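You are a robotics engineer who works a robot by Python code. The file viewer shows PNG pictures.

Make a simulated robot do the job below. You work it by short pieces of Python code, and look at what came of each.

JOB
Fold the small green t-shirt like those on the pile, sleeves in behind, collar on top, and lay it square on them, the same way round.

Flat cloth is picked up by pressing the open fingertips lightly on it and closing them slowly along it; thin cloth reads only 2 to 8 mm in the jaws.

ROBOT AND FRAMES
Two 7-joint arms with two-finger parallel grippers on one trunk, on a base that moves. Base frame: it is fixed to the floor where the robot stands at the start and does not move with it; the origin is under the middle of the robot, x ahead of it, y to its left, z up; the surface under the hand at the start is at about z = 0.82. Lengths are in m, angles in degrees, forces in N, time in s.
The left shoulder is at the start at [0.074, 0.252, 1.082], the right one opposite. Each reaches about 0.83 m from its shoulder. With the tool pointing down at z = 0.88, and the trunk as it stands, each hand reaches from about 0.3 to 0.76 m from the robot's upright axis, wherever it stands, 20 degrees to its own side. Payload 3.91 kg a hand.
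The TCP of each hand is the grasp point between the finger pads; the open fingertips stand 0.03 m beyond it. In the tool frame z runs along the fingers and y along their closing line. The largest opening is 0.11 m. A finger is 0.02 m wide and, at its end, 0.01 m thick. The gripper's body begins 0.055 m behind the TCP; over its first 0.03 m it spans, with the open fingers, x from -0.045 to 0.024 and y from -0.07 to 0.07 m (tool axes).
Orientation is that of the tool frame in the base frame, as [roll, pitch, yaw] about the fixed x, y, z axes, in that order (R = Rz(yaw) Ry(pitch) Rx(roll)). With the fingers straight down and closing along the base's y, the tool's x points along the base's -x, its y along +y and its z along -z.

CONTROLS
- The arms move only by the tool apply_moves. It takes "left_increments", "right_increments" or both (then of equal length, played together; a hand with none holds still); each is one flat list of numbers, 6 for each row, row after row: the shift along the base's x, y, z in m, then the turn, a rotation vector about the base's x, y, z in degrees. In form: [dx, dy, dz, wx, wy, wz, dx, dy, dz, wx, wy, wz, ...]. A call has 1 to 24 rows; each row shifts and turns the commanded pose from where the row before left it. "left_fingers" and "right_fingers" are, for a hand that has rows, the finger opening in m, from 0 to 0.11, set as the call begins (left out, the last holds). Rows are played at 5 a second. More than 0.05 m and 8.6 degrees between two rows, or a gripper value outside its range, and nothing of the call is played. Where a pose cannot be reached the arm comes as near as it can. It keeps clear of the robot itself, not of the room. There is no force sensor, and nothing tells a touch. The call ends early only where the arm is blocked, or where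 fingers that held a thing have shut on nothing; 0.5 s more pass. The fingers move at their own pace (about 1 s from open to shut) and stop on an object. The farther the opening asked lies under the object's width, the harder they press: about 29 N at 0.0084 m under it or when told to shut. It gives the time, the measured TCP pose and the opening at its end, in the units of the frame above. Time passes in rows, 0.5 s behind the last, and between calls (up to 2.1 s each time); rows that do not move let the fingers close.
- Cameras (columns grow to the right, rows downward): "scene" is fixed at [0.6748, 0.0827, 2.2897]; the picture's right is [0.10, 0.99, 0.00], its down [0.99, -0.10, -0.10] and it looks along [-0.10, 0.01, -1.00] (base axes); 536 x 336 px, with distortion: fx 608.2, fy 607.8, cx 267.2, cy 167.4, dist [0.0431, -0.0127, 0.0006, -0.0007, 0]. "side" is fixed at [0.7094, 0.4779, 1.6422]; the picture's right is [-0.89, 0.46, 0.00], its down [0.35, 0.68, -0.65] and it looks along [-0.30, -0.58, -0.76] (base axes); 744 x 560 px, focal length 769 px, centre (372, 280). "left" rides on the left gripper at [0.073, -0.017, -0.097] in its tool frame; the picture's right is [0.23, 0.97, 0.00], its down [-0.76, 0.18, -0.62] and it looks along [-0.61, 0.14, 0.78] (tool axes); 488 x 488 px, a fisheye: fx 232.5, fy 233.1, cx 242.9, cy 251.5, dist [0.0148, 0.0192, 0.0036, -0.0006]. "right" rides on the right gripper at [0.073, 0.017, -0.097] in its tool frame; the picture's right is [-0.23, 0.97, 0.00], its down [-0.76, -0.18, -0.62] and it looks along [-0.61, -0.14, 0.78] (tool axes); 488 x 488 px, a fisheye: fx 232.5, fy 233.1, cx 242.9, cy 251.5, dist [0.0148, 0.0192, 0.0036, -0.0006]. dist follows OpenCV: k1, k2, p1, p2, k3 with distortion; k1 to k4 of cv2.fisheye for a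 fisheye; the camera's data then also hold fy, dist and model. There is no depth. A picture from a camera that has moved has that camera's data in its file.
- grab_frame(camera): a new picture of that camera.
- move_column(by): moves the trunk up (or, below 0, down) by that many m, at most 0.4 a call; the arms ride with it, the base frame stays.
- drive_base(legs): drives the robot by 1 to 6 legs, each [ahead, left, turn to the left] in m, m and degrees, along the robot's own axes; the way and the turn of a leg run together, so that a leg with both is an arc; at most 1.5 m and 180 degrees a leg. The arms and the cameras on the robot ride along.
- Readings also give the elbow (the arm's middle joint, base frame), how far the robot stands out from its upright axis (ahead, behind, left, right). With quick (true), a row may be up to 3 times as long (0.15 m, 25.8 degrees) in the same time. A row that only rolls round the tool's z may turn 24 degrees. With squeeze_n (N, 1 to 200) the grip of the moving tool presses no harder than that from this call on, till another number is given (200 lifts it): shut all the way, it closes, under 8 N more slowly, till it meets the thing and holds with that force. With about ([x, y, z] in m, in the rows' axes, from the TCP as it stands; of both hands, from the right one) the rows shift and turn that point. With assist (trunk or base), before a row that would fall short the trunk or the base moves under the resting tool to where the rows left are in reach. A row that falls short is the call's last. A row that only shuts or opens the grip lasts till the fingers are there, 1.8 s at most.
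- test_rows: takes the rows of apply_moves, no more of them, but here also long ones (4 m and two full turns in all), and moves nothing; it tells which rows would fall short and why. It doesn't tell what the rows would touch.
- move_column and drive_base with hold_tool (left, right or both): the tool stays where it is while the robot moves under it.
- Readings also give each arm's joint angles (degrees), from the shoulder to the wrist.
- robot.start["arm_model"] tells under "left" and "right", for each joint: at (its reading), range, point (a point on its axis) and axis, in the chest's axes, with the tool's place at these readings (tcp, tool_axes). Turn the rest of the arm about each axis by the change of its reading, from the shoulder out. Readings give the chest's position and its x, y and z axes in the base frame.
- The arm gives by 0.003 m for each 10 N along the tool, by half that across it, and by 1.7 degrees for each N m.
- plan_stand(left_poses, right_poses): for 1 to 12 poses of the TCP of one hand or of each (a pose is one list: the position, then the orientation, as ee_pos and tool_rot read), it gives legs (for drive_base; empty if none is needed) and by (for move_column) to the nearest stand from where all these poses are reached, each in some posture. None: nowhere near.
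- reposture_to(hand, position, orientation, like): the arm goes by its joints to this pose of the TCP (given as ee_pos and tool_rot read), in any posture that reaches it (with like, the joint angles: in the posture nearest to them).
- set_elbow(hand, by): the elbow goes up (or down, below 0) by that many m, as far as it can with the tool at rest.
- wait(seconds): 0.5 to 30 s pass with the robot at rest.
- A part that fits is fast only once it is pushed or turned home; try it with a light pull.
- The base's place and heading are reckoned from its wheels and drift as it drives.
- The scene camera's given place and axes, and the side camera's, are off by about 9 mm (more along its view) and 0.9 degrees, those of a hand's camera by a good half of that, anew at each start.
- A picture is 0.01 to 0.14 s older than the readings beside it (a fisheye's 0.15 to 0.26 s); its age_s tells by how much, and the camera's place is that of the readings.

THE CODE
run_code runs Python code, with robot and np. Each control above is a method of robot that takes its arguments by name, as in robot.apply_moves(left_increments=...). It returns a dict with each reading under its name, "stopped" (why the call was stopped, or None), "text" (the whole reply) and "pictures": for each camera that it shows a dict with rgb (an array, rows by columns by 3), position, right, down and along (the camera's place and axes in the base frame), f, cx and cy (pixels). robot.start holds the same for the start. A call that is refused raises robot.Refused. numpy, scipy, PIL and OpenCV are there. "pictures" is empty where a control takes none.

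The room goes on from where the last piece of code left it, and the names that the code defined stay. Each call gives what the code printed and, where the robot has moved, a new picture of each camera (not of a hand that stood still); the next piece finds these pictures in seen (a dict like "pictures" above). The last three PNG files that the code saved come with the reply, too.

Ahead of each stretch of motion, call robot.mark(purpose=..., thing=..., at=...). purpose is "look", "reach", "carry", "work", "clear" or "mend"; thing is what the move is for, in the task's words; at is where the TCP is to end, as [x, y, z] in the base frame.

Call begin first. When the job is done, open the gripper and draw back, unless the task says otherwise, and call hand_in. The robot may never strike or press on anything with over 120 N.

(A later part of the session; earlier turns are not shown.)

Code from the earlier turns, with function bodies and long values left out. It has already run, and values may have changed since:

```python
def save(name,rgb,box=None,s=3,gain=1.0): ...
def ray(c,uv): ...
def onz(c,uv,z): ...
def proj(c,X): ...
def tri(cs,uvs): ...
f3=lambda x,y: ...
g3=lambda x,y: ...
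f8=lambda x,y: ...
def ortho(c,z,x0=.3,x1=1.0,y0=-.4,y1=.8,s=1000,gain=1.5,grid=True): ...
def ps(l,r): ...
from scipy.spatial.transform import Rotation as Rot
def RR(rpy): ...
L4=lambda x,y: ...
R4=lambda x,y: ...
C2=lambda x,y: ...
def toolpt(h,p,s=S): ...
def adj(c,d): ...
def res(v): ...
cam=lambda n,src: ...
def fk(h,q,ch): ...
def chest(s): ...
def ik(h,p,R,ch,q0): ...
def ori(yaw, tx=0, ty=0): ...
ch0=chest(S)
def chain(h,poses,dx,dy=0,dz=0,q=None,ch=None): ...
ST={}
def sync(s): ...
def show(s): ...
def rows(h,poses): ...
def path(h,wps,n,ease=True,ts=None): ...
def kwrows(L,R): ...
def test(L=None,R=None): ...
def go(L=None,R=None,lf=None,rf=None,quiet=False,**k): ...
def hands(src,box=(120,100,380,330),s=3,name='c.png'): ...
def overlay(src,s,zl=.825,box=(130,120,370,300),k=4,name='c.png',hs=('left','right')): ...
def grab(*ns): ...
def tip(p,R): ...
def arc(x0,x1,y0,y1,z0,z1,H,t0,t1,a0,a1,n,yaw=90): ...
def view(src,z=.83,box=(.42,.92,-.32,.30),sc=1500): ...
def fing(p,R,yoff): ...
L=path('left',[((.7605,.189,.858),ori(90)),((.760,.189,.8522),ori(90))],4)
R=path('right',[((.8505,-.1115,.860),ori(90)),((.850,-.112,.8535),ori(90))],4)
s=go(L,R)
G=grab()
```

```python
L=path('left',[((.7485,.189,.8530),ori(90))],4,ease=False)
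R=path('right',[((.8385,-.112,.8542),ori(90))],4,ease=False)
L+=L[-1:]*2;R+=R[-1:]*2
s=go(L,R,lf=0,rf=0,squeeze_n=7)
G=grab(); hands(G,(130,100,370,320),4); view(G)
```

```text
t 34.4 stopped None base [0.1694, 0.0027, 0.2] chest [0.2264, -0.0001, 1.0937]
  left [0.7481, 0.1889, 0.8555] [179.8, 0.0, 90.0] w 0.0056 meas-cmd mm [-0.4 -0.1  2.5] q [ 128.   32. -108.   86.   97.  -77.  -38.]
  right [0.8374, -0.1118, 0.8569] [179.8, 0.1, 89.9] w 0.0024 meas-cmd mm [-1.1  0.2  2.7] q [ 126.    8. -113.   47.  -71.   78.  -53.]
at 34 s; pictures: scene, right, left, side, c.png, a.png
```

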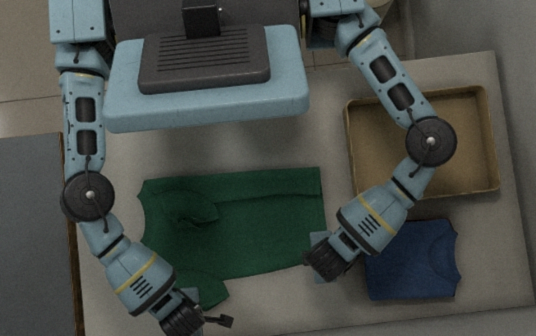

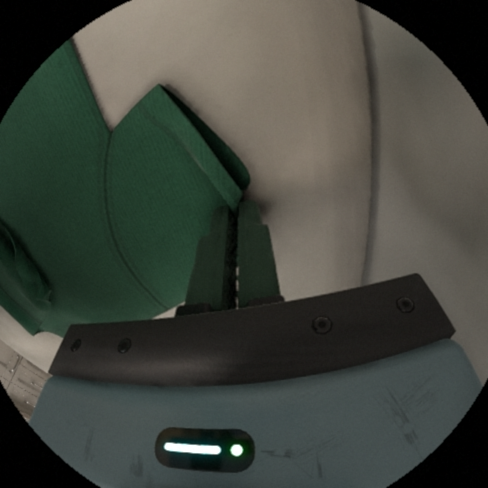

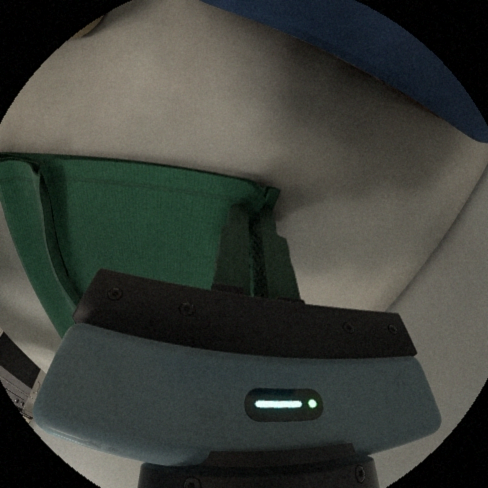

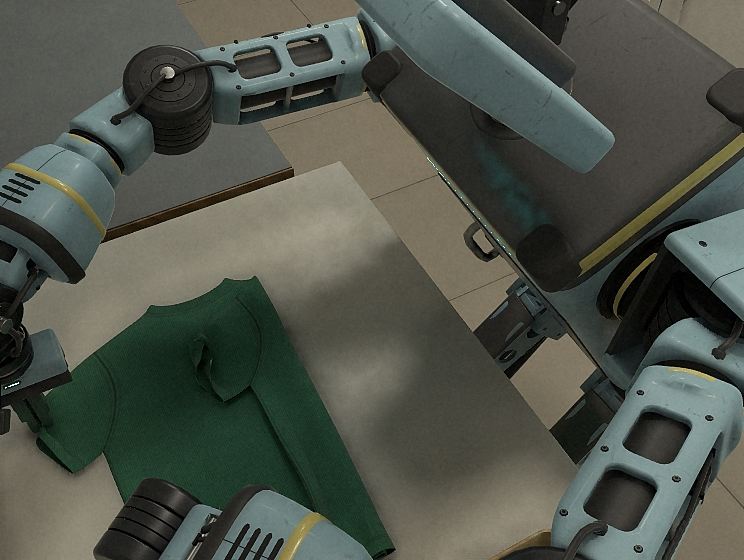

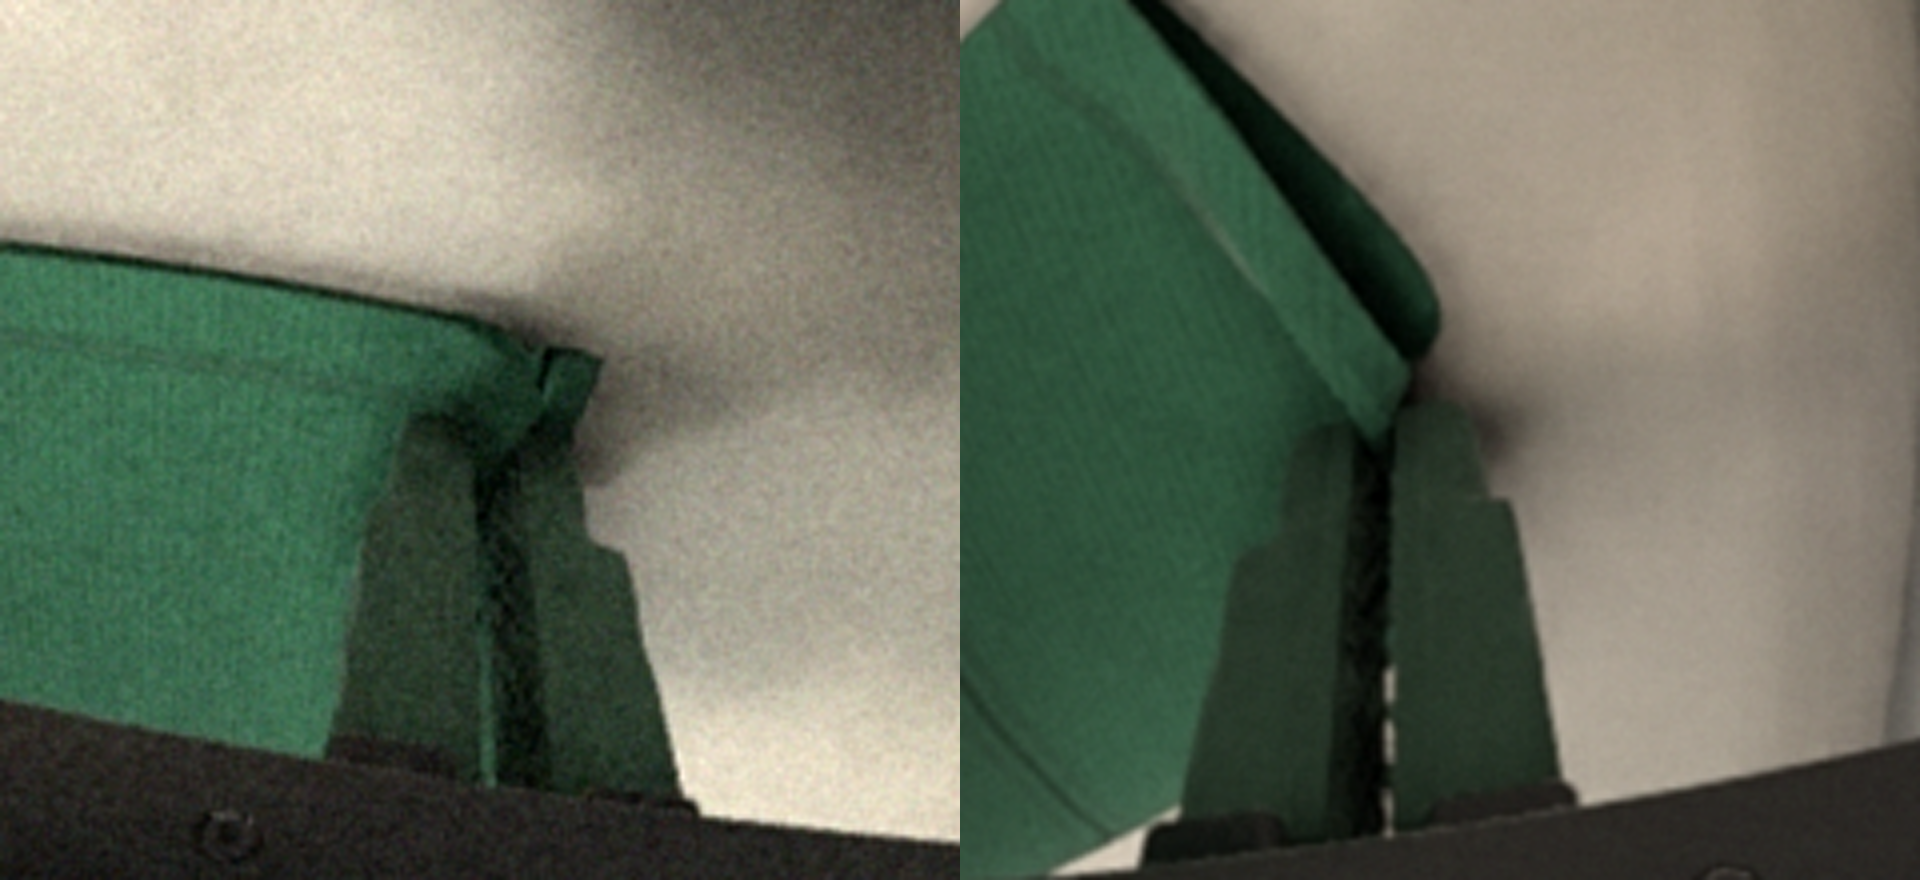

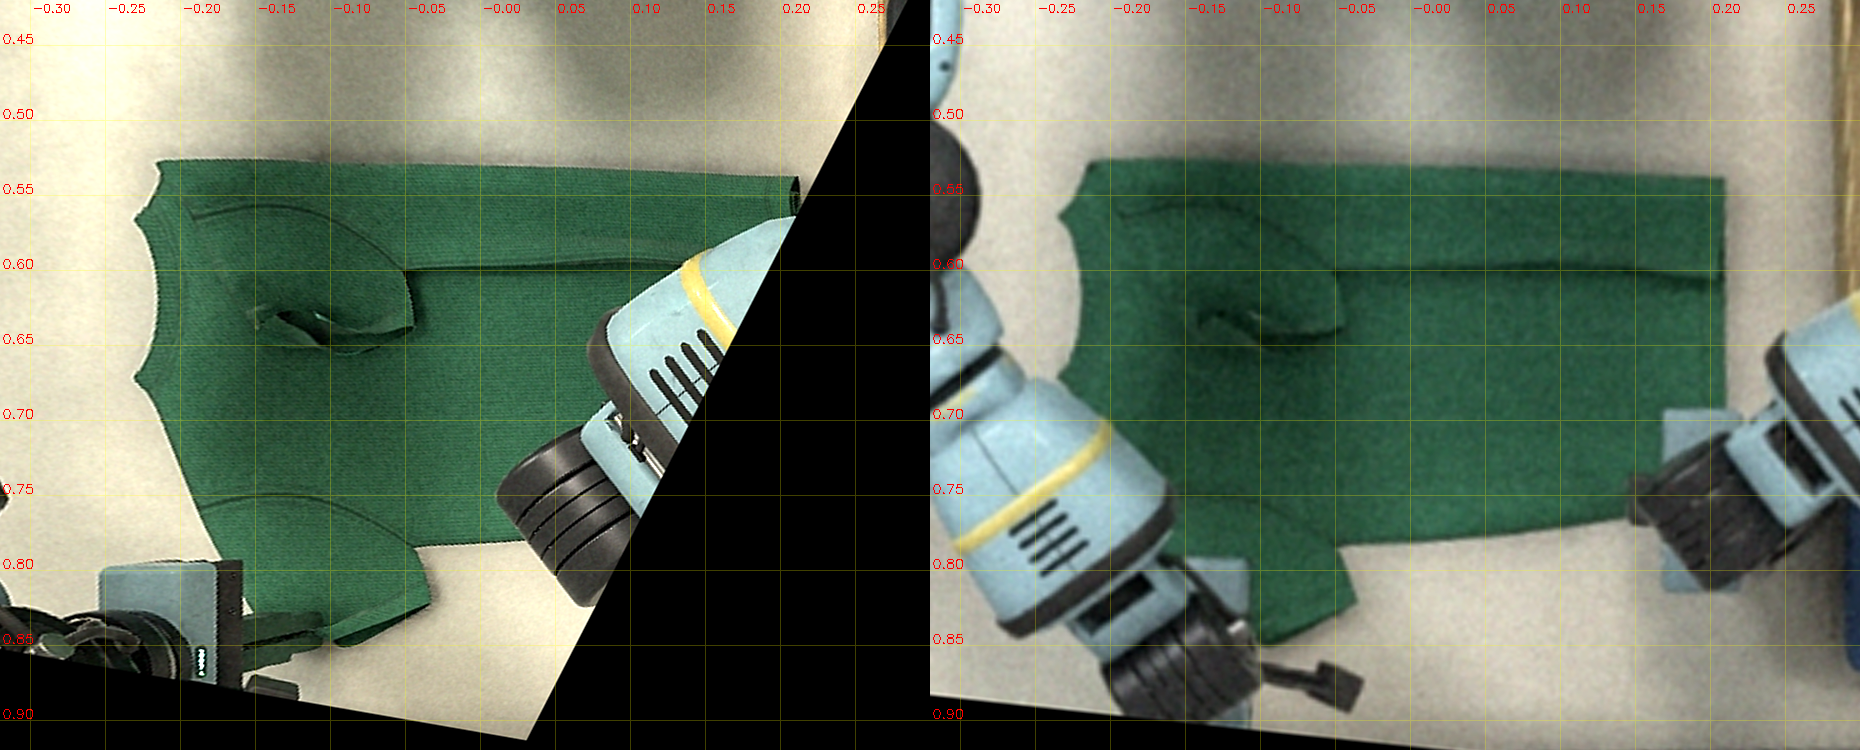

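```python
robot.mark(purpose='work',thing='green t-shirt: fold the far side and sleeve in',at=[0.58,-0.113,0.872])
AL=(.7485,.664,.189,.191,.826,.839,.032,0,-45); AR=(.8385,.603,-.112,-.114,.827,.850,.080,0,-31)
L=arc(*AL,0,180,16);R=arc(*AR,0,180,16)
test(L,R)
s=go(L,R,squeeze_n=15)
G=grab(); hands(G,(60,20,440,330),2.5); view(G)
```

```text
left_increments 16 max step 0.010 m 2.8 deg
right_increments 16 max step 0.024 m 1.9 deg
every row is in reach
t 37.9 stopped None base [0.1694, 0.0027, 0.2] chest [0.2276, 0.0003, 1.0937]
  left [0.6425, 0.1903, 0.8597] [135.0, 0.1, 90.1] w 0.0046 meas-cmd mm [-0.3 -0.7 -0.5] q [ 128.   48. -118.  138.   30.  -78.   14.]
  right [0.5864, -0.1134, 0.8768] [148.9, 0.0, 89.9] w 0.0025 meas-cmd mm [-1.1  0.6  1.1] q [ 144.   27. -122.  139. -123.   73.   29.]
at 38 s; pictures: scene, right, left, side, c.png, a.png
```

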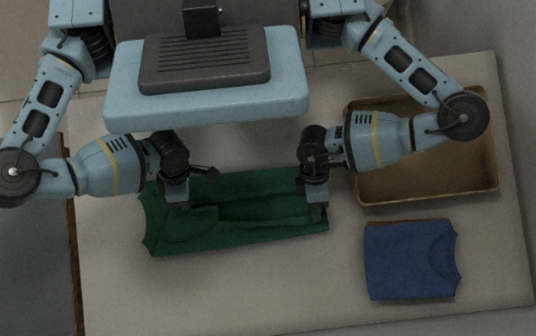

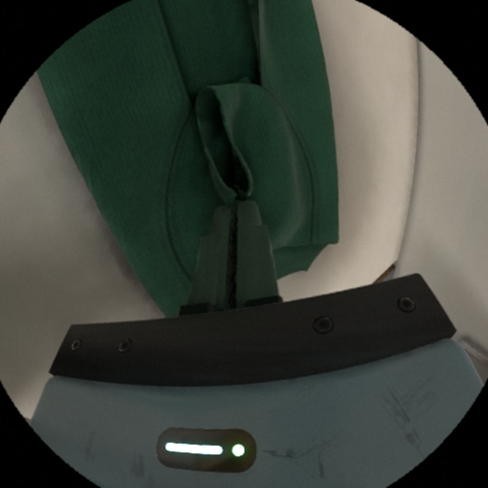

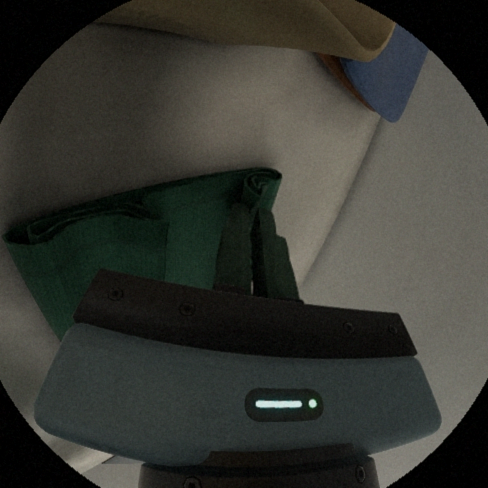

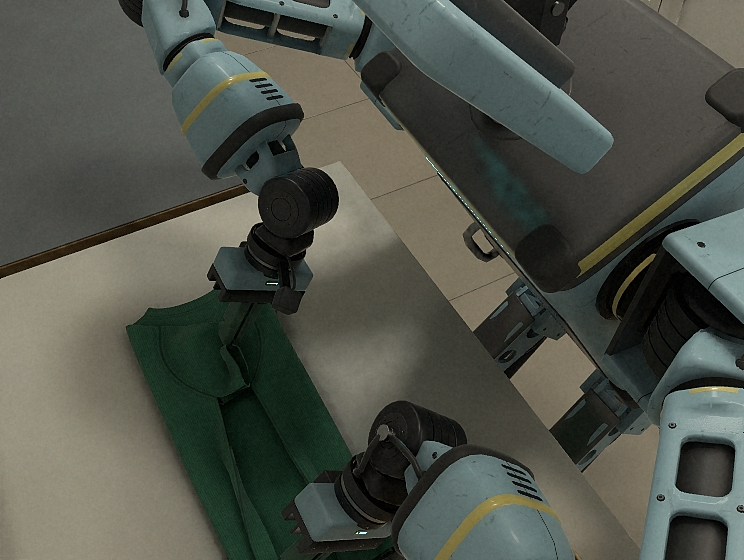

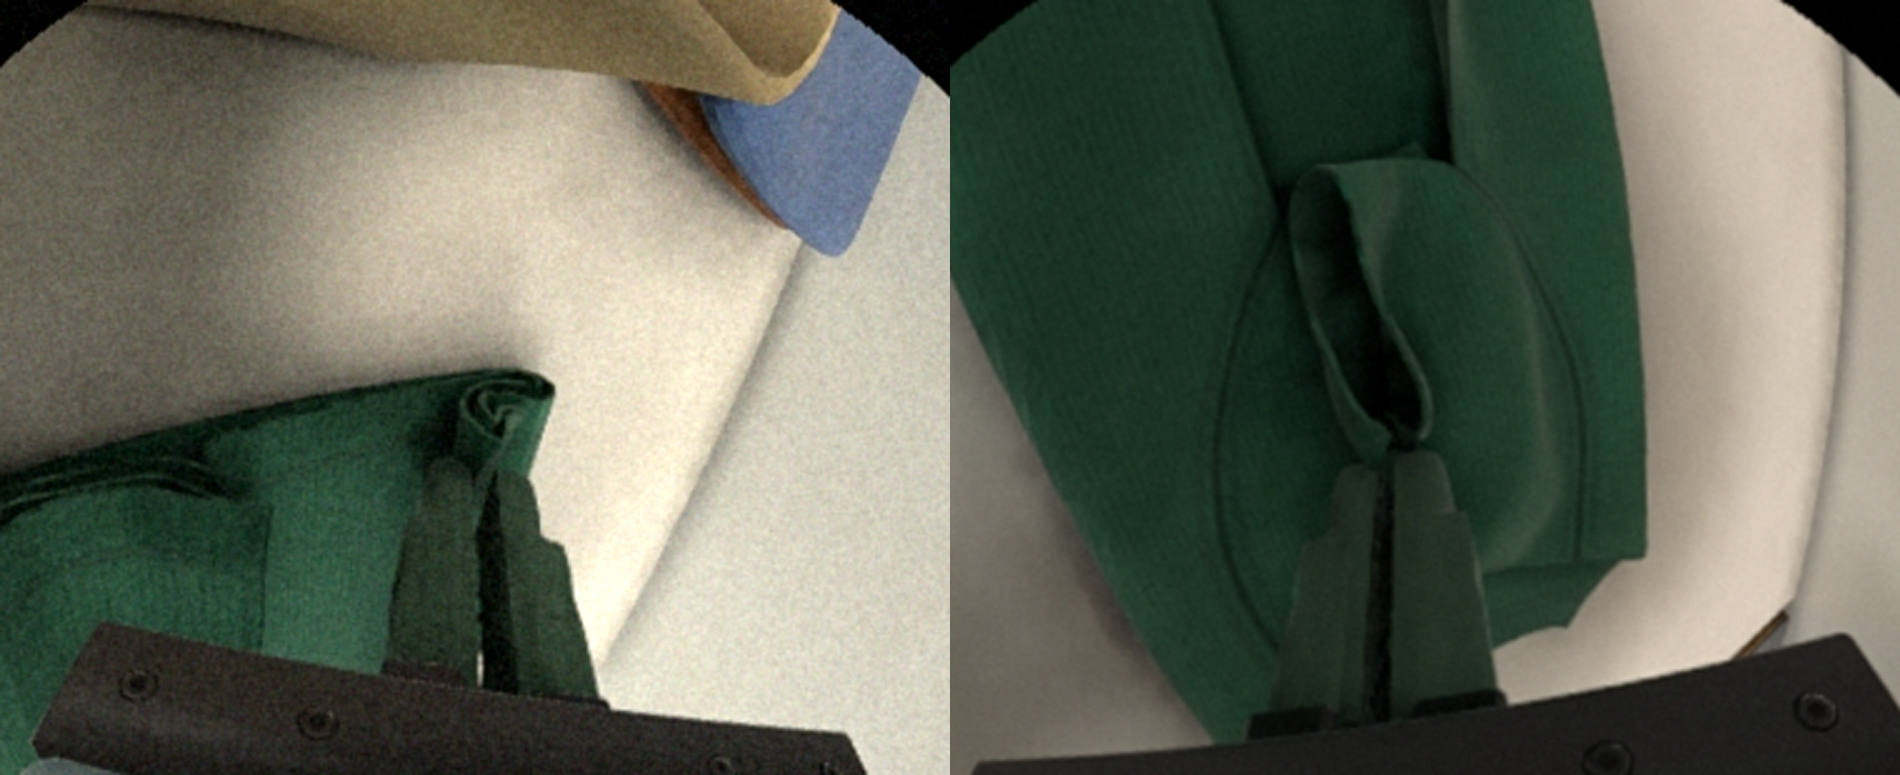

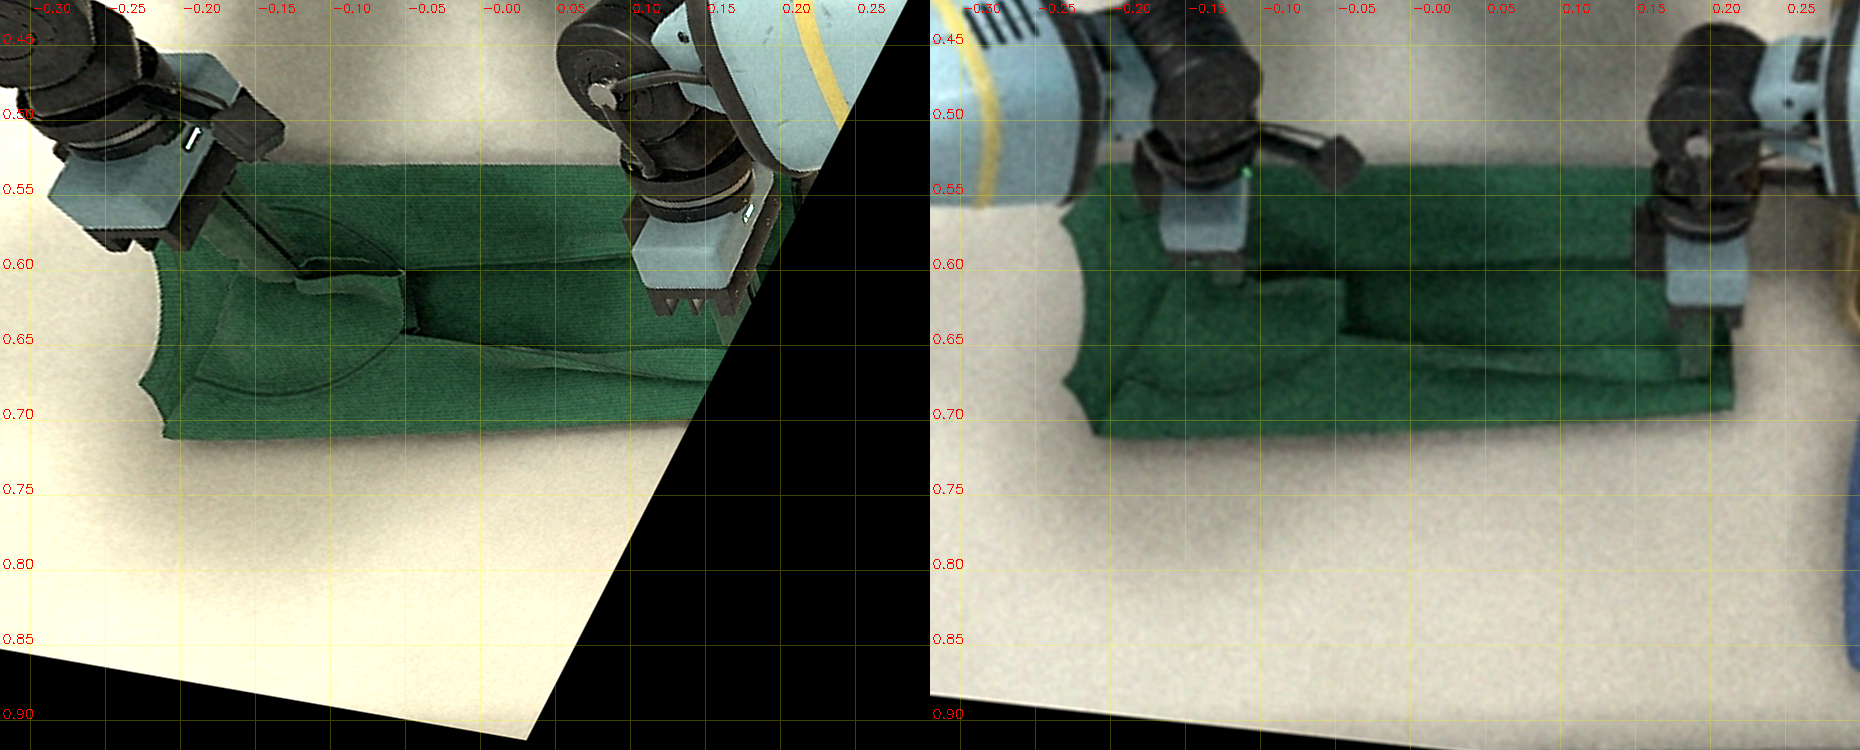

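```python
L=path('left',[tip((.664,.191,.839),ori(90,0,-42))],3)
R=path('right',[tip((.589,-.114,.846),ori(90,0,-29))],3)
test(L,R)
s=go(L,R)
robot.mark(purpose='clear',thing='green t-shirt, far fold',at=[0.56,-0.115,0.92])
L=path('left',[tip((.660,.191,.844),ori(90,0,-34)),tip((.643,.191,.8415),ori(90,0,-16)),tip((.626,.191,.845),ori(90,0,-4)),tip((.615,.188,.862),ori(90,0,0)),tip((.61,.18,.895),ori(90,0,0))],11,ease=False,ts=[0,.2,.45,.65,.82,1])
R=path('right',[tip((.585,-.114,.850),ori(90,0,-24)),tip((.568,-.114,.847),ori(90,0,-12)),tip((.550,-.114,.849),ori(90,0,-3)),tip((.541,-.116,.866),ori(90,0,0)),tip((.545,-.125,.90),ori(90,0,0))],11,ease=False,ts=[0,.2,.45,.65,.82,1])
test(L,R)
s=go(L,R,lf=.02,rf=.02)
G=grab(); hands(G,(60,20,440,330),2.5); view(G)
```

```text
left_increments 3 max step 0.001 m 1.2 deg
right_increments 3 max step 0.005 m 0.8 deg
every row is in reach
t 39.0 stopped None base [0.1694, 0.0027, 0.2] chest [0.2275, 0.0002, 1.0937]
  left [0.6443, 0.1906, 0.8617] [138.1, -0.2, 90.1] w 0.0048 meas-cmd mm [ 0.4 -0.4  0.4] q [ 129.   48. -117.  137.   35.  -77.   12.]
  right [0.5741, -0.1134, 0.8725] [150.8, -0.1, 89.9] w 0.0025 meas-cmd mm [-0.4  0.6  0.3] q [ 144.   27. -122.  140. -122.   73.   30.]
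left_increments 11 max step 0.020 m 6.5 deg
right_increments 11 max step 0.021 m 4.4 deg
every row is in reach
t 41.6 stopped None base [0.1694, 0.0027, 0.2] chest [0.2277, 0.0002, 1.0933]
  left [0.61, 0.1801, 0.9257] [-179.9, 0.1, 90.0] w 0.0198 meas-cmd mm [-0.   0.1  0.7] q [ 140.   44. -106.  120.  100.  -81.  -17.]
  right [0.5445, -0.1246, 0.9306] [179.7, -0.2, 90.3] w 0.0195 meas-cmd mm [-0.5  0.4  0.6] q [ 149.   35. -112.  130.  -76.   72.   -2.]
at 42 s; pictures: scene, right, left, side, c.png, a.png
```

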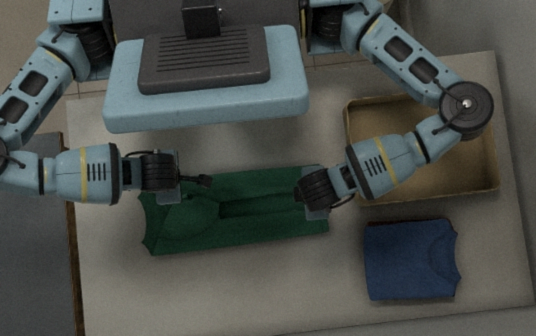

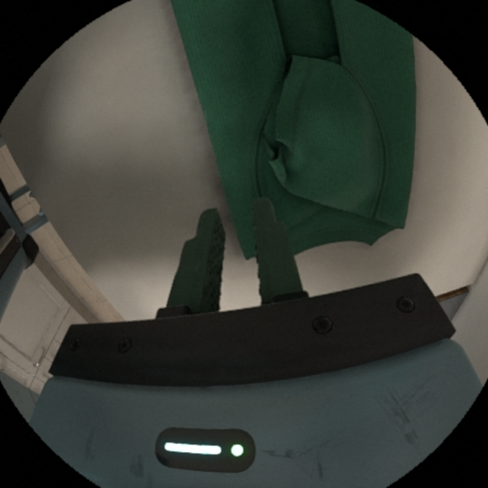

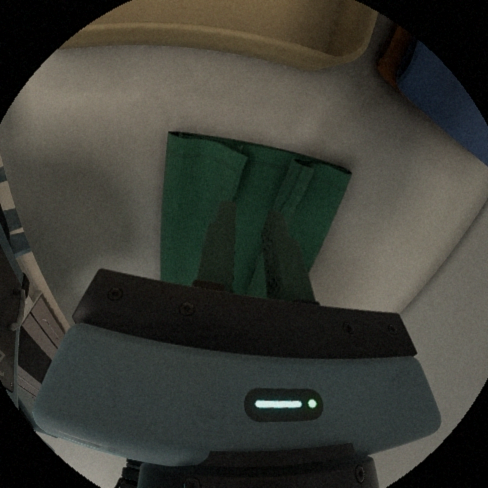

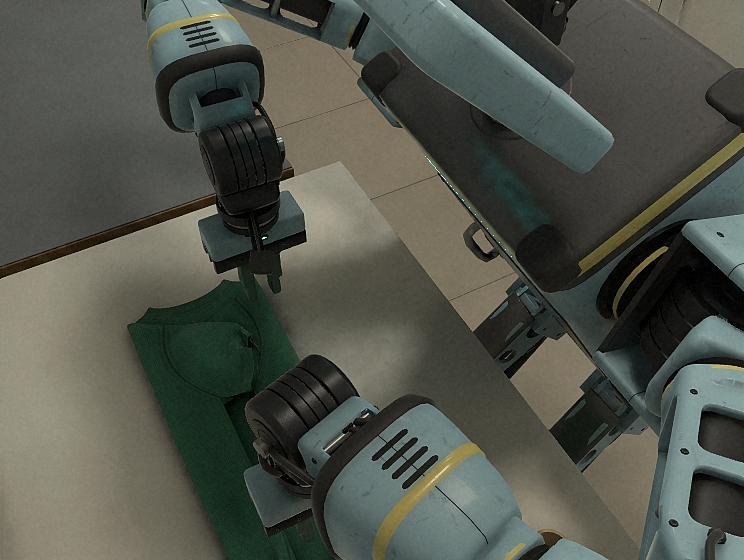

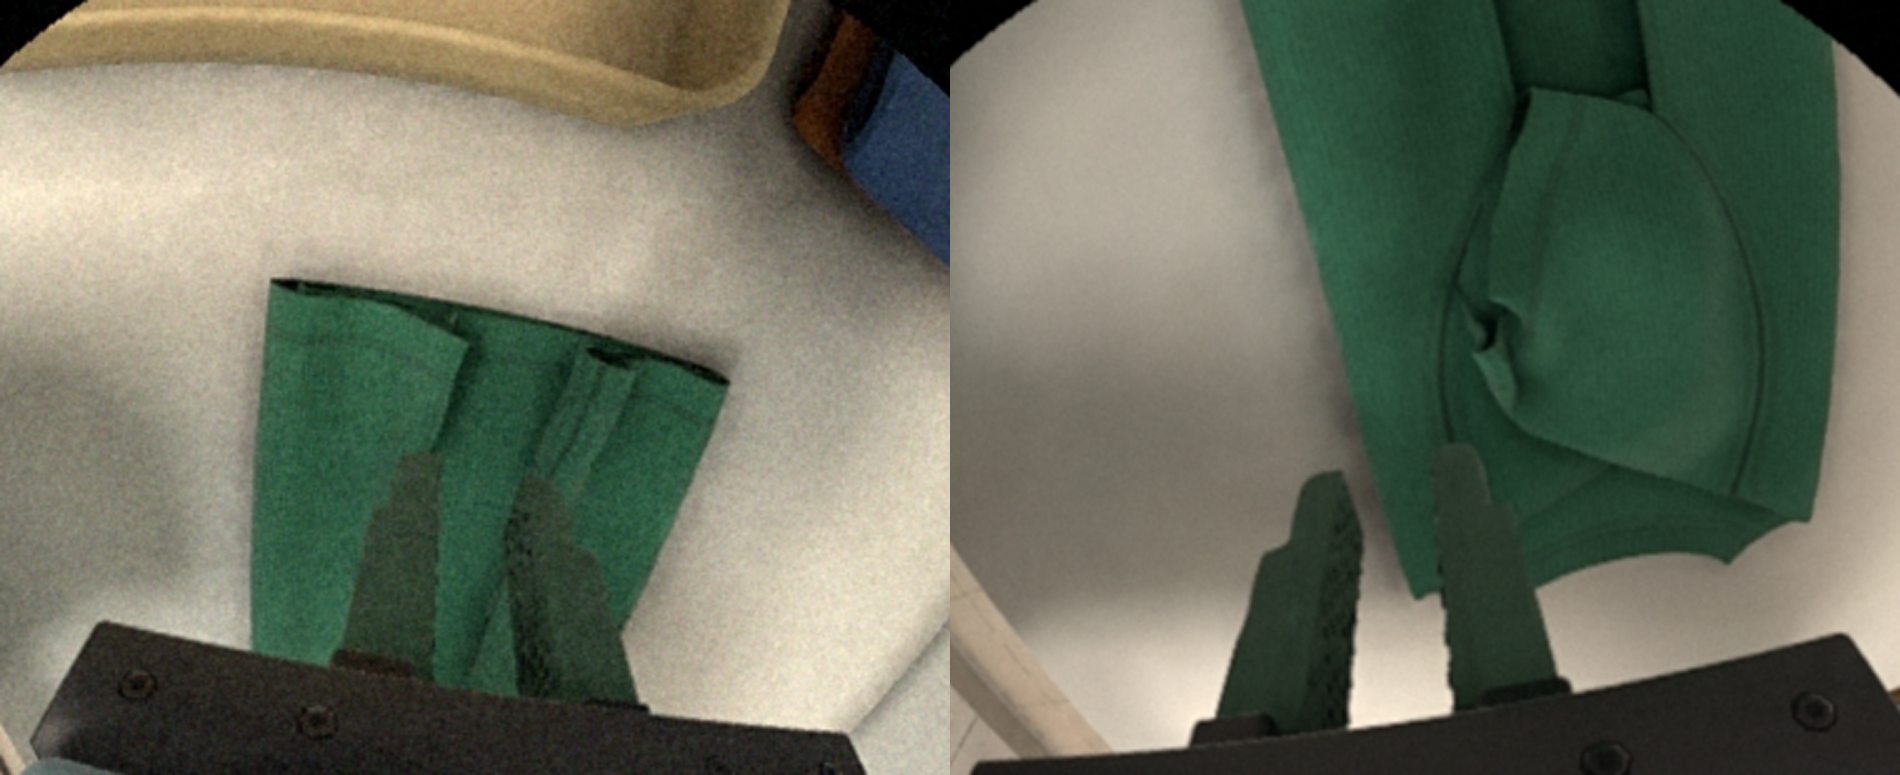

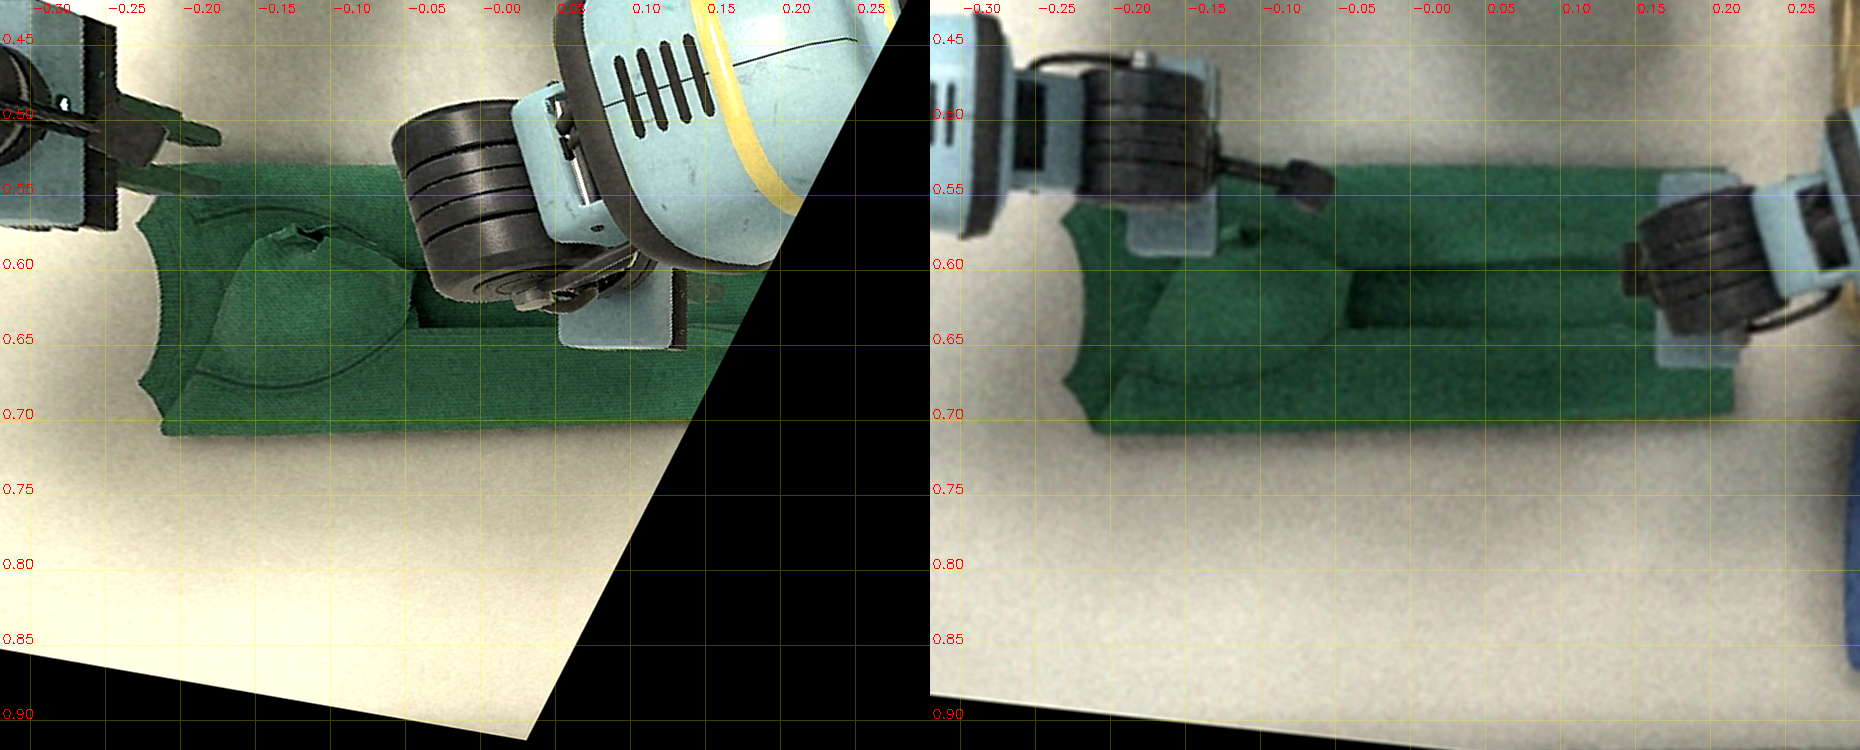

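```python
def t2(Lp,Rp):
    print(robot.test_rows(**kwrows(Lp,Rp))['text'])
for d in (.15,.13,.11,.09):
    print('sep',d)
    t2([((.60,.15,.93),ori(135)),((.55,.0,.86),ori(180))],[((.62,-.15,.93),ori(45)),((.55+d,.0,.86),ori(0))])
print('hem from here')
t2([((.60,.18,.93),ori(135)),((.548,.195,.86),ori(180))],[((.66,-.05,.93),ori(45)),((.68,.195,.86),ori(0))])
print('left far')
t2([((.65,.18,.93),ori(45)),((.68,.195,.86),ori(0)),((.68,0,.96),ori(0)),((.68,-.19,.87),ori(0))],[((.55,-.05,.93),ori(135)),((.548,.195,.86),ori(180)),((.548,0,.96),ori(180)),((.548,-.19,.87),ori(180))])
ps([[.548,.195,.855,180,0,180],[.548,-.19,.87,180,0,180]],[[.68,.195,.855,180,0,0],[.68,-.19,.87,180,0,0]])
e=lambda R:list(Rot.from_matrix(R).as_euler('xyz',degrees=True))
ps([[.715,.28,.90]+e(ori(180,45)),[.715,.5,1.1]+e(ori(180,45))],[[.85,.28,.90]+e(ori(0,45)),[.85,.5,1.1]+e(ori(0,45))])
print(ori(180,45)[:,2])
save('b.png',G['side']['rgb'],(340,0,744,560),2,2)
```

```text
sep 0.15
every row is in reach
sep 0.13
every row is in reach
sep 0.11
every row is in reach
sep 0.09
every row is in reach
hem from here
right hand would fall short: row 2 (row 2: the arm would meet the robot's body; short by 0.043 m and 8.0 degrees; no clear posture reaches the last pose from here; it does with the base 0.0 m ahead and 0.1 to the left; it does with the tool turned by [30.0, 0.0, 0.0] degrees about the base axes; with assist the robot looks for a place from which the rows are in reach)
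left far
left hand would fall short: row 4 (row 4: the arm would meet the robot's body; short by 0.063 m and 0.0 degrees; no clear posture reaches the last pose from here; it does with the base 0.0 m ahead and -0.1 to the left; it does with the tool turned by [-15.0, 0.0, 0.0] degrees about the base axes; with assist the robot looks for a place from which the rows are in reach)
right hand would fall short: row 2 (row 2: the arm would meet the robot's body; short by 0.02 m and 4.0 degrees; another posture of the arm reaches the last pose; with assist the robot looks for a place from which the rows are in reach)
{'stopped': None, 'text': 'legs: None\nby: None', 'legs': None, 'by': None}
{'stopped': None, 'text': 'legs: None\nby: None', 'legs': None, 'by': None}
[ 0.      0.7071 -0.7071]
at 42 s; pictures: scene, side, b.png
```

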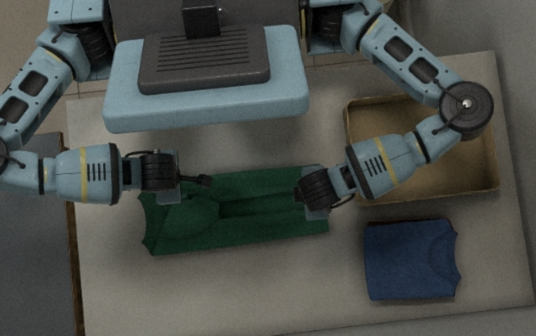

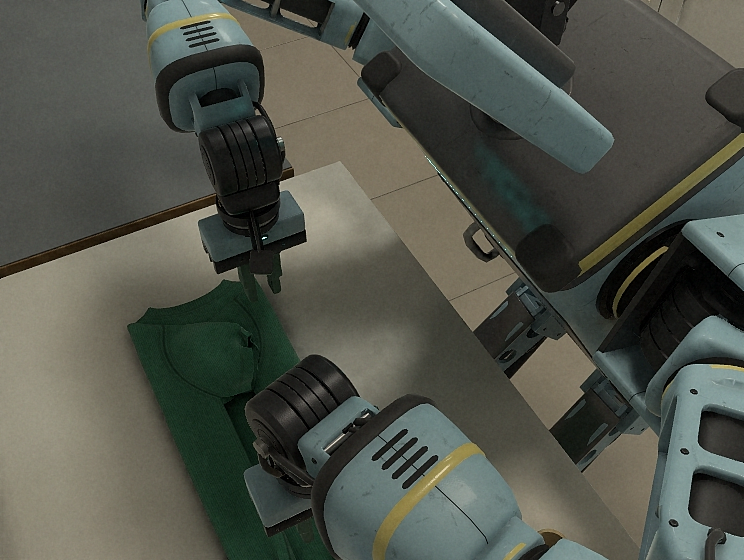

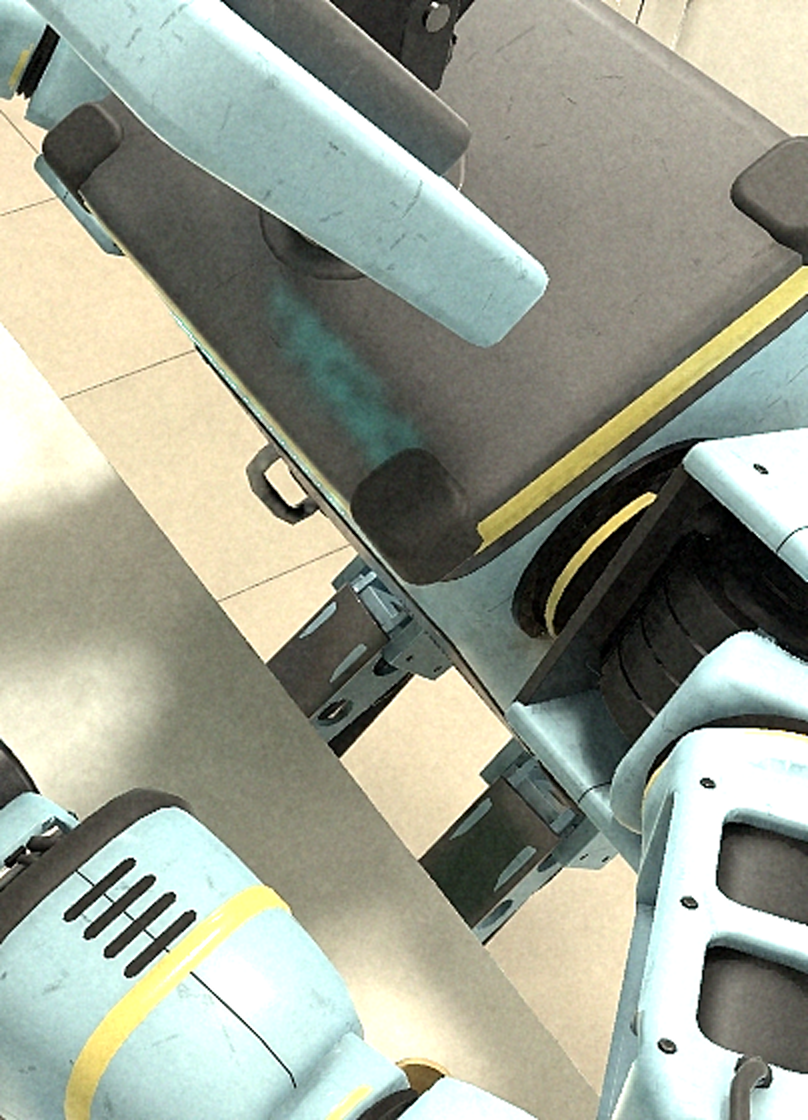

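```python
def Rz(a): return Rot.from_euler('z',a,degrees=True).as_matrix()
def basepose(): 
    b=ST['s']['robot x, y, heading']; return np.array([b[0],b[1],0.]),b[2]
def tohere(poses,st):
    b,hd=basepose(); M=Rz(hd-st[2]); o=np.array([st[0],st[1],0.])
    return [(b+M@(np.array(p)-o),M@R) for p,R in poses]
def chest_at(st):
    M=Rz(st[2]); return np.array([st[0],st[1],0])+M@np.array([.0575,0,1.093]), M@ch0[1]
def spheres(h,q,ch):
    p,R,J=fk(h,q,ch); W=J[5]; E=J[3]; Sd=J[1]; out=[(W,.046)]
    u=(E-W)/np.linalg.norm(E-W)
    for d,r in((.05,.04),(.11,.052),(.15,.056),(.19,.048),(.24,.04)): out.append((W+u*d,r))
    out.append((E,.055))
    for f in(.3,.6): out.append((E+(Sd-E)*f,.05))
    for y in(-.045,0,.045):
        out.append((p+R@np.array([0,y,-.08]),.034))
    out.append((p+R@np.array([-.025,0,-.075]),.028));out.append((p+R@np.array([0,0,-.125]),.04))
    out.append((p+R@np.array([.073,.017*(1 if h=='right' else -1),-.097]),.024))
    return out
def gap(ql,qr,ch):
    A=spheres('left',ql,ch);B=spheres('right',qr,ch)
    return min(np.linalg.norm(a-b)-ra-rb for a,ra in A for b,rb in B), max(a[1]+ra for a,ra in A)
def assess(Lp,Rp,st,pre=True,tr=True):
    ch=chest_at(st); ql=np.array([135,40,-104,110,100,-82,60.]);qr=np.array([138,30,-108,110,-75,78,60.]);o=[]
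    ql0,qr0=ql,qr
    for (pl,Rl),(pr,Rr) in zip(Lp,Rp):
        ql,el=ik('left',np.array(pl),Rl,ch,ql0);qr,er=ik('right',np.array(pr),Rr,ch,qr0)
        g,w=gap(ql,qr,ch);o.append('e%.0f/%.0f q2 %.0f/%.0f q4 %.0f/%.0f gap %.3f y%.2f'%(el,er,ql[1],qr[1],ql[3],qr[3],g,w))
    print(st);print('   '+'\n   '.join(o))
    if tr:
        b,hd=basepose()
        l0=[(b+np.array([.44,.15,.95]),ori(150))];r0=[(b+np.array([.44,-.15,.95]),ori(30))]
        print('   ->',robot.test_rows(**kwrows(l0+tohere(Lp,st),r0+tohere(Rp,st)))['text'][:420])
Lp=[((.548,.192,.857),ori(180)),tip((.548,0,.95),ori(180,12)),tip((.548,-.185,.85),ori(180,25))]
Rp=[((.68,.192,.857),ori(0)),tip((.68,0,.95),ori(0,12)),tip((.68,-.185,.85),ori(0,25))]
for st in [(.17,-.06,25),(.17,-.1,25),(.17,-.1,35),(.17,-.14,35),(.17,-.18,40),(.14,-.14,35)]: assess(Lp,Rp,st)
```

```text
(0.17, -0.06, 25)
   e0/0 q2 24/3 q4 110/69 gap 0.026 y0.49
   e0/0 q2 -11/45 q4 91/113 gap 0.026 y0.30
   e125/0 q2 -21/88 q4 90/127 gap 0.088 y0.25
   -> left hand would fall short: row 4 (row 4: the arm would meet the robot's body; short by 0.206 m and 12.0 degrees; no clear posture reaches the last pose from here; it does with the base 0.0 m ahead and -0.2 to the left and the trunk moved by 0.15; with assist the robot looks for a place from which the rows are in reach)
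(0.17, -0.1, 25)
   e0/0 q2 30/-5 q4 109/56 gap 0.026 y0.47
   e0/0 q2 -5/38 q4 96/107 gap 0.026 y0.29
   e96/0 q2 -21/81 q4 89/127 gap 0.072 y0.21
   -> left hand would fall short: row 4 (row 4: the arm would meet the robot's body; short by 0.163 m and 10.0 degrees; no clear posture reaches the last pose from here; it does with the base 0.0 m ahead and -0.2 to the left; with assist the robot looks for a place from which the rows are in reach)
(0.17, -0.1, 35)
   e0/0 q2 16/11 q4 98/73 gap 0.026 y0.44
   e0/0 q2 -16/54 q4 86/118 gap 0.026 y0.27
   e137/0 q2 -21/101 q4 94/134 gap 0.106 y0.25
   -> left hand would fall short: row 3, 4 (row 3: the arm would meet the robot's body; short by 0.023 m and 1.0 degrees; no clear posture reaches the last pose from here; it does with the base 0.0 m ahead and -0.2 to the left and the trunk moved by 0.15; with assist the robot looks for a place from which the rows are in reach)
(0.17, -0.14, 35)
   e0/0 q2 20/4 q4 97/61 gap 0.026 y0.42
   e0/0 q2 -10/46 q4 90/112 gap 0.026 y0.27
   e110/0 q2 -21/93 q4 93/134 gap 0.089 y0.21
   -> left hand would fall short: row 4 (row 4: the arm would meet the robot's body; short by 0.195 m and 11.0 degrees; no clear posture reaches the last pose from here; it does with the base 0.0 m ahead and -0.2 to the left; with assist the robot looks for a place from which the rows are in reach)
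(0.17, -0.18, 40)
   e0/0 q2 16/4 q4 88/56 gap 0.026 y0.38
   e0/0 q2 -10/47 q4 88/111 gap 0.026 y0.24
   e102/0 q2 -21/94 q4 94/136 gap 0.090 y0.19
   -> left hand would fall short: row 4 (row 4: the arm would meet the robot's body; short by 0.194 m and 11.0 degrees; no clear posture reaches the last pose from here; it does with the base 0.0 m ahead and -0.2 to the left; with assist the robot looks for a place from which the rows are in reach)
(0.14, -0.14, 35)
   e0/0 q2 16/3 q4 89/53 gap 0.026 y0.40
   e0/0 q2 -13/47 q4 82/107 gap 0.026 y0.25
   e116/0 q2 -21/90 q4 90/128 gap 0.099 y0.21
   -> left hand would fall short: row 4 (row 4: the arm would meet the robot's body; short by 0.217 m and 13.0 degrees; no clear posture reaches the last pose from here; it does with the base 0.0 m ahead and -0.2 to the left and the trunk moved by 0.15; with assist the robot looks for a place from which the rows are in reach)
at 42 s; pictures: scene, side
```

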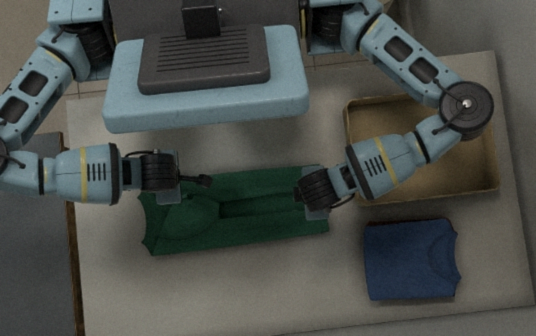

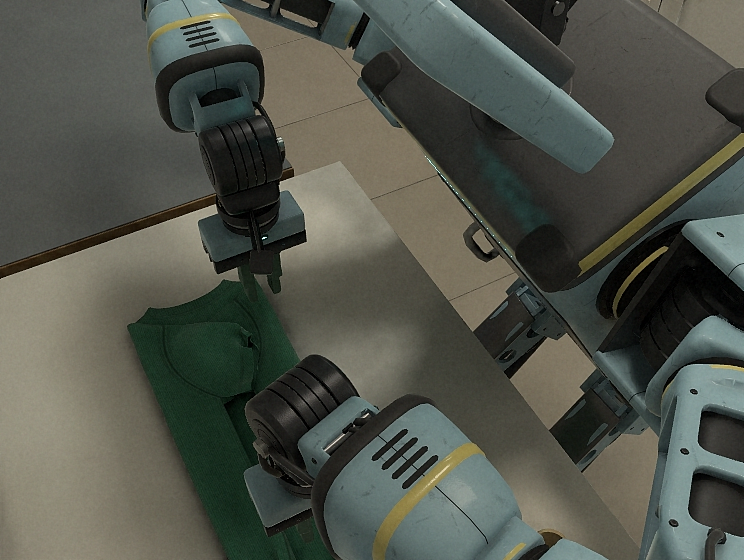

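```python
def hemset(t,ly=0):
    return ([((.548,.192,.857),ori(180,0,ly)),tip((.548,0,.95),ori(180,t/2,ly)),tip((.548,-.185,.85),ori(180,t,ly))],
            [((.68,.192,.857),ori(0)),tip((.68,0,.95),ori(0,t/2)),tip((.68,-.185,.85),ori(0,t))])
for st,t in [((.17,.05,0),-15),((.17,.03,5),-15),((.17,.0,10),-15),((.13,.05,0),-15),((.17,-.03,15),-15),((.17,.1,0),-30)]:
    print('tilt',t);assess(*hemset(t),st)
print('PILE')
def pileset(t0,t1,ll=-10,lr=0):
    return ([tip((.715,.53,1.07),ori(180,t0,ll)),tip((.715,.42,.97),ori(180,(t0+t1)/2,ll)),tip((.715,.305,.87),ori(180,t1,ll))],
            [tip((.85,.53,1.07),ori(0,t0,lr)),tip((.85,.42,.97),ori(0,(t0+t1)/2,lr)),tip((.85,.305,.87),ori(0,t1,lr))])
for st in [(.22,.15,10),(.22,.2,0),(.22,.2,10),(.2,.12,20),(.25,.15,5)]:
    assess(*pileset(55,40),st)
```

```text
tilt -15
(0.17, 0.05, 0)
   e0/0 q2 39/-15 q4 130/58 gap 0.026 y0.55
   e0/0 q2 11/13 q4 110/89 gap 0.026 y0.39
   e0/0 q2 -17/35 q4 81/104 gap 0.022 y0.30
   -> every row is in reach
tilt -15
(0.17, 0.03, 5)
   e0/0 q2 36/-11 q4 127/61 gap 0.026 y0.54
   e0/0 q2 9/17 q4 108/92 gap 0.026 y0.39
   e0/0 q2 -19/40 q4 80/109 gap 0.026 y0.29
   -> left hand would fall short: row 4 (row 4: the arm would meet the robot's body; short by 0.019 m and 1.0 degrees; no clear posture reaches the last pose from here; it does with the base -0.071 m ahead and -0.071 to the left and the trunk moved by 0.15; with assist the robot looks for a place from which the rows are in reach)
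tilt -15
(0.17, 0.0, 10)
   e0/0 q2 35/-9 q4 123/61 gap 0.026 y0.53
   e0/0 q2 8/19 q4 108/94 gap 0.026 y0.39
   e0/0 q2 -19/43 q4 82/112 gap 0.026 y0.28
   -> left hand would fall short: row 4 (row 4: the arm would meet the robot's body; short by 0.019 m and 1.0 degrees; no clear posture reaches the last pose from here; it does with the base -0.071 m ahead and -0.071 to the left and the trunk moved by 0.15; with assist the robot looks for a place from which the rows are in reach)
tilt -15
(0.13, 0.05, 0)
   e0/0 q2 38/-20 q4 122/42 gap 0.017 y0.54
   e0/0 q2 11/10 q4 103/78 gap 0.021 y0.39
   e0/0 q2 -17/32 q4 73/94 gap 0.011 y0.30
   -> right hand would fall short: row 2 (row 2: the arm would meet the robot's body; short by 0.016 m and 1.0 degrees; another posture of the arm reaches the last pose; with assist the robot looks for a place from which the rows are in reach)
tilt -15
(0.17, -0.03, 15)
   e0/0 q2 33/-8 q4 119/61 gap 0.026 y0.52
   e0/0 q2 8/21 q4 106/95 gap 0.026 y0.38
   e0/0 q2 -20/46 q4 83/115 gap 0.026 y0.26
   -> left hand would fall short: row 4 (row 4: the arm would meet the robot's body; short by 0.021 m and 1.0 degrees; no clear posture reaches the last pose from here; it does with the base 0.071 m ahead and -0.071 to the left; with assist the robot looks for a place from which the rows are in reach)
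tilt -30
(0.17, 0.1, 0)
   e0/0 q2 30/-6 q4 126/71 gap 0.026 y0.55
   e0/0 q2 7/16 q4 107/92 gap 0.026 y0.42
   e0/0 q2 -16/32 q4 81/103 gap 0.025 y0.35
   -> every row is in reach
PILE
(0.22, 0.15, 10)
   e0/31 q2 25/-21 q4 102/19 gap 0.022 y0.63
   e0/0 q2 13/-3 q4 100/43 gap 0.033 y0.57
   e0/0 q2 -2/15 q4 89/65 gap 0.042 y0.48
   -> right hand would fall short: row 2, 3 (row 2: the arm would meet the robot's body; short by 0.087 m and 12.0 degrees; another posture of the arm reaches the last pose; with assist the robot looks for a place from which the rows are in reach)
(0.22, 0.2, 0)
   e0/47 q2 29/-21 q4 110/30 gap 0.017 y0.65
   e0/0 q2 18/-17 q4 106/26 gap 0.002 y0.59
   e0/0 q2 3/5 q4 93/54 gap 0.020 y0.50
   -> right hand would fall short: row 2, 3 (row 2: the arm would meet the robot's body; short by 0.126 m and 15.0 degrees; another posture of the arm reaches the last pose; with assist the robot looks for a place from which the rows are in reach)
(0.22, 0.2, 10)
   e0/6 q2 18/-21 q4 99/12 gap 0.005 y0.64
   e0/0 q2 5/7 q4 95/57 gap 0.039 y0.57
   e0/0 q2 -10/23 q4 81/73 gap 0.040 y0.50
   -> right hand would fall short: row 2 (row 2: the arm would meet the robot's body; short by 0.031 m and 5.0 degrees; another posture of the arm reaches the last pose; with assist the robot looks for a place from which the rows are in reach)
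(0.2, 0.12, 20)
   e0/22 q2 13/-17 q4 85/11 gap 0.014 y0.58
   e0/0 q2 3/9 q4 85/50 gap 0.043 y0.53
   e0/0 q2 -12/26 q4 75/71 gap 0.046 y0.45
   -> right hand would fall short: row 2, 3 (row 2: the arm would meet the robot's body; short by 0.052 m and 9.0 degrees; another posture of the arm reaches the last pose; with assist the robot looks for a place from which the rows are in reach)
(0.25, 0.15, 5)
   e0/38 q2 33/-21 q4 114/31 gap 0.025 y0.64
   e0/0 q2 21/-9 q4 112/44 gap 0.036 y0.58
   e0/0 q2 5/10 q4 102/67 gap 0.046 y0.49
   -> right hand would fall short: row 2, 3 (row 2: the arm would meet the robot's body; short by 0.11 m and 14.0 degrees; another posture of the arm reaches the last pose; with assist the robot looks for a place from which the rows are in reach)
at 42 s; pictures: scene, side
```

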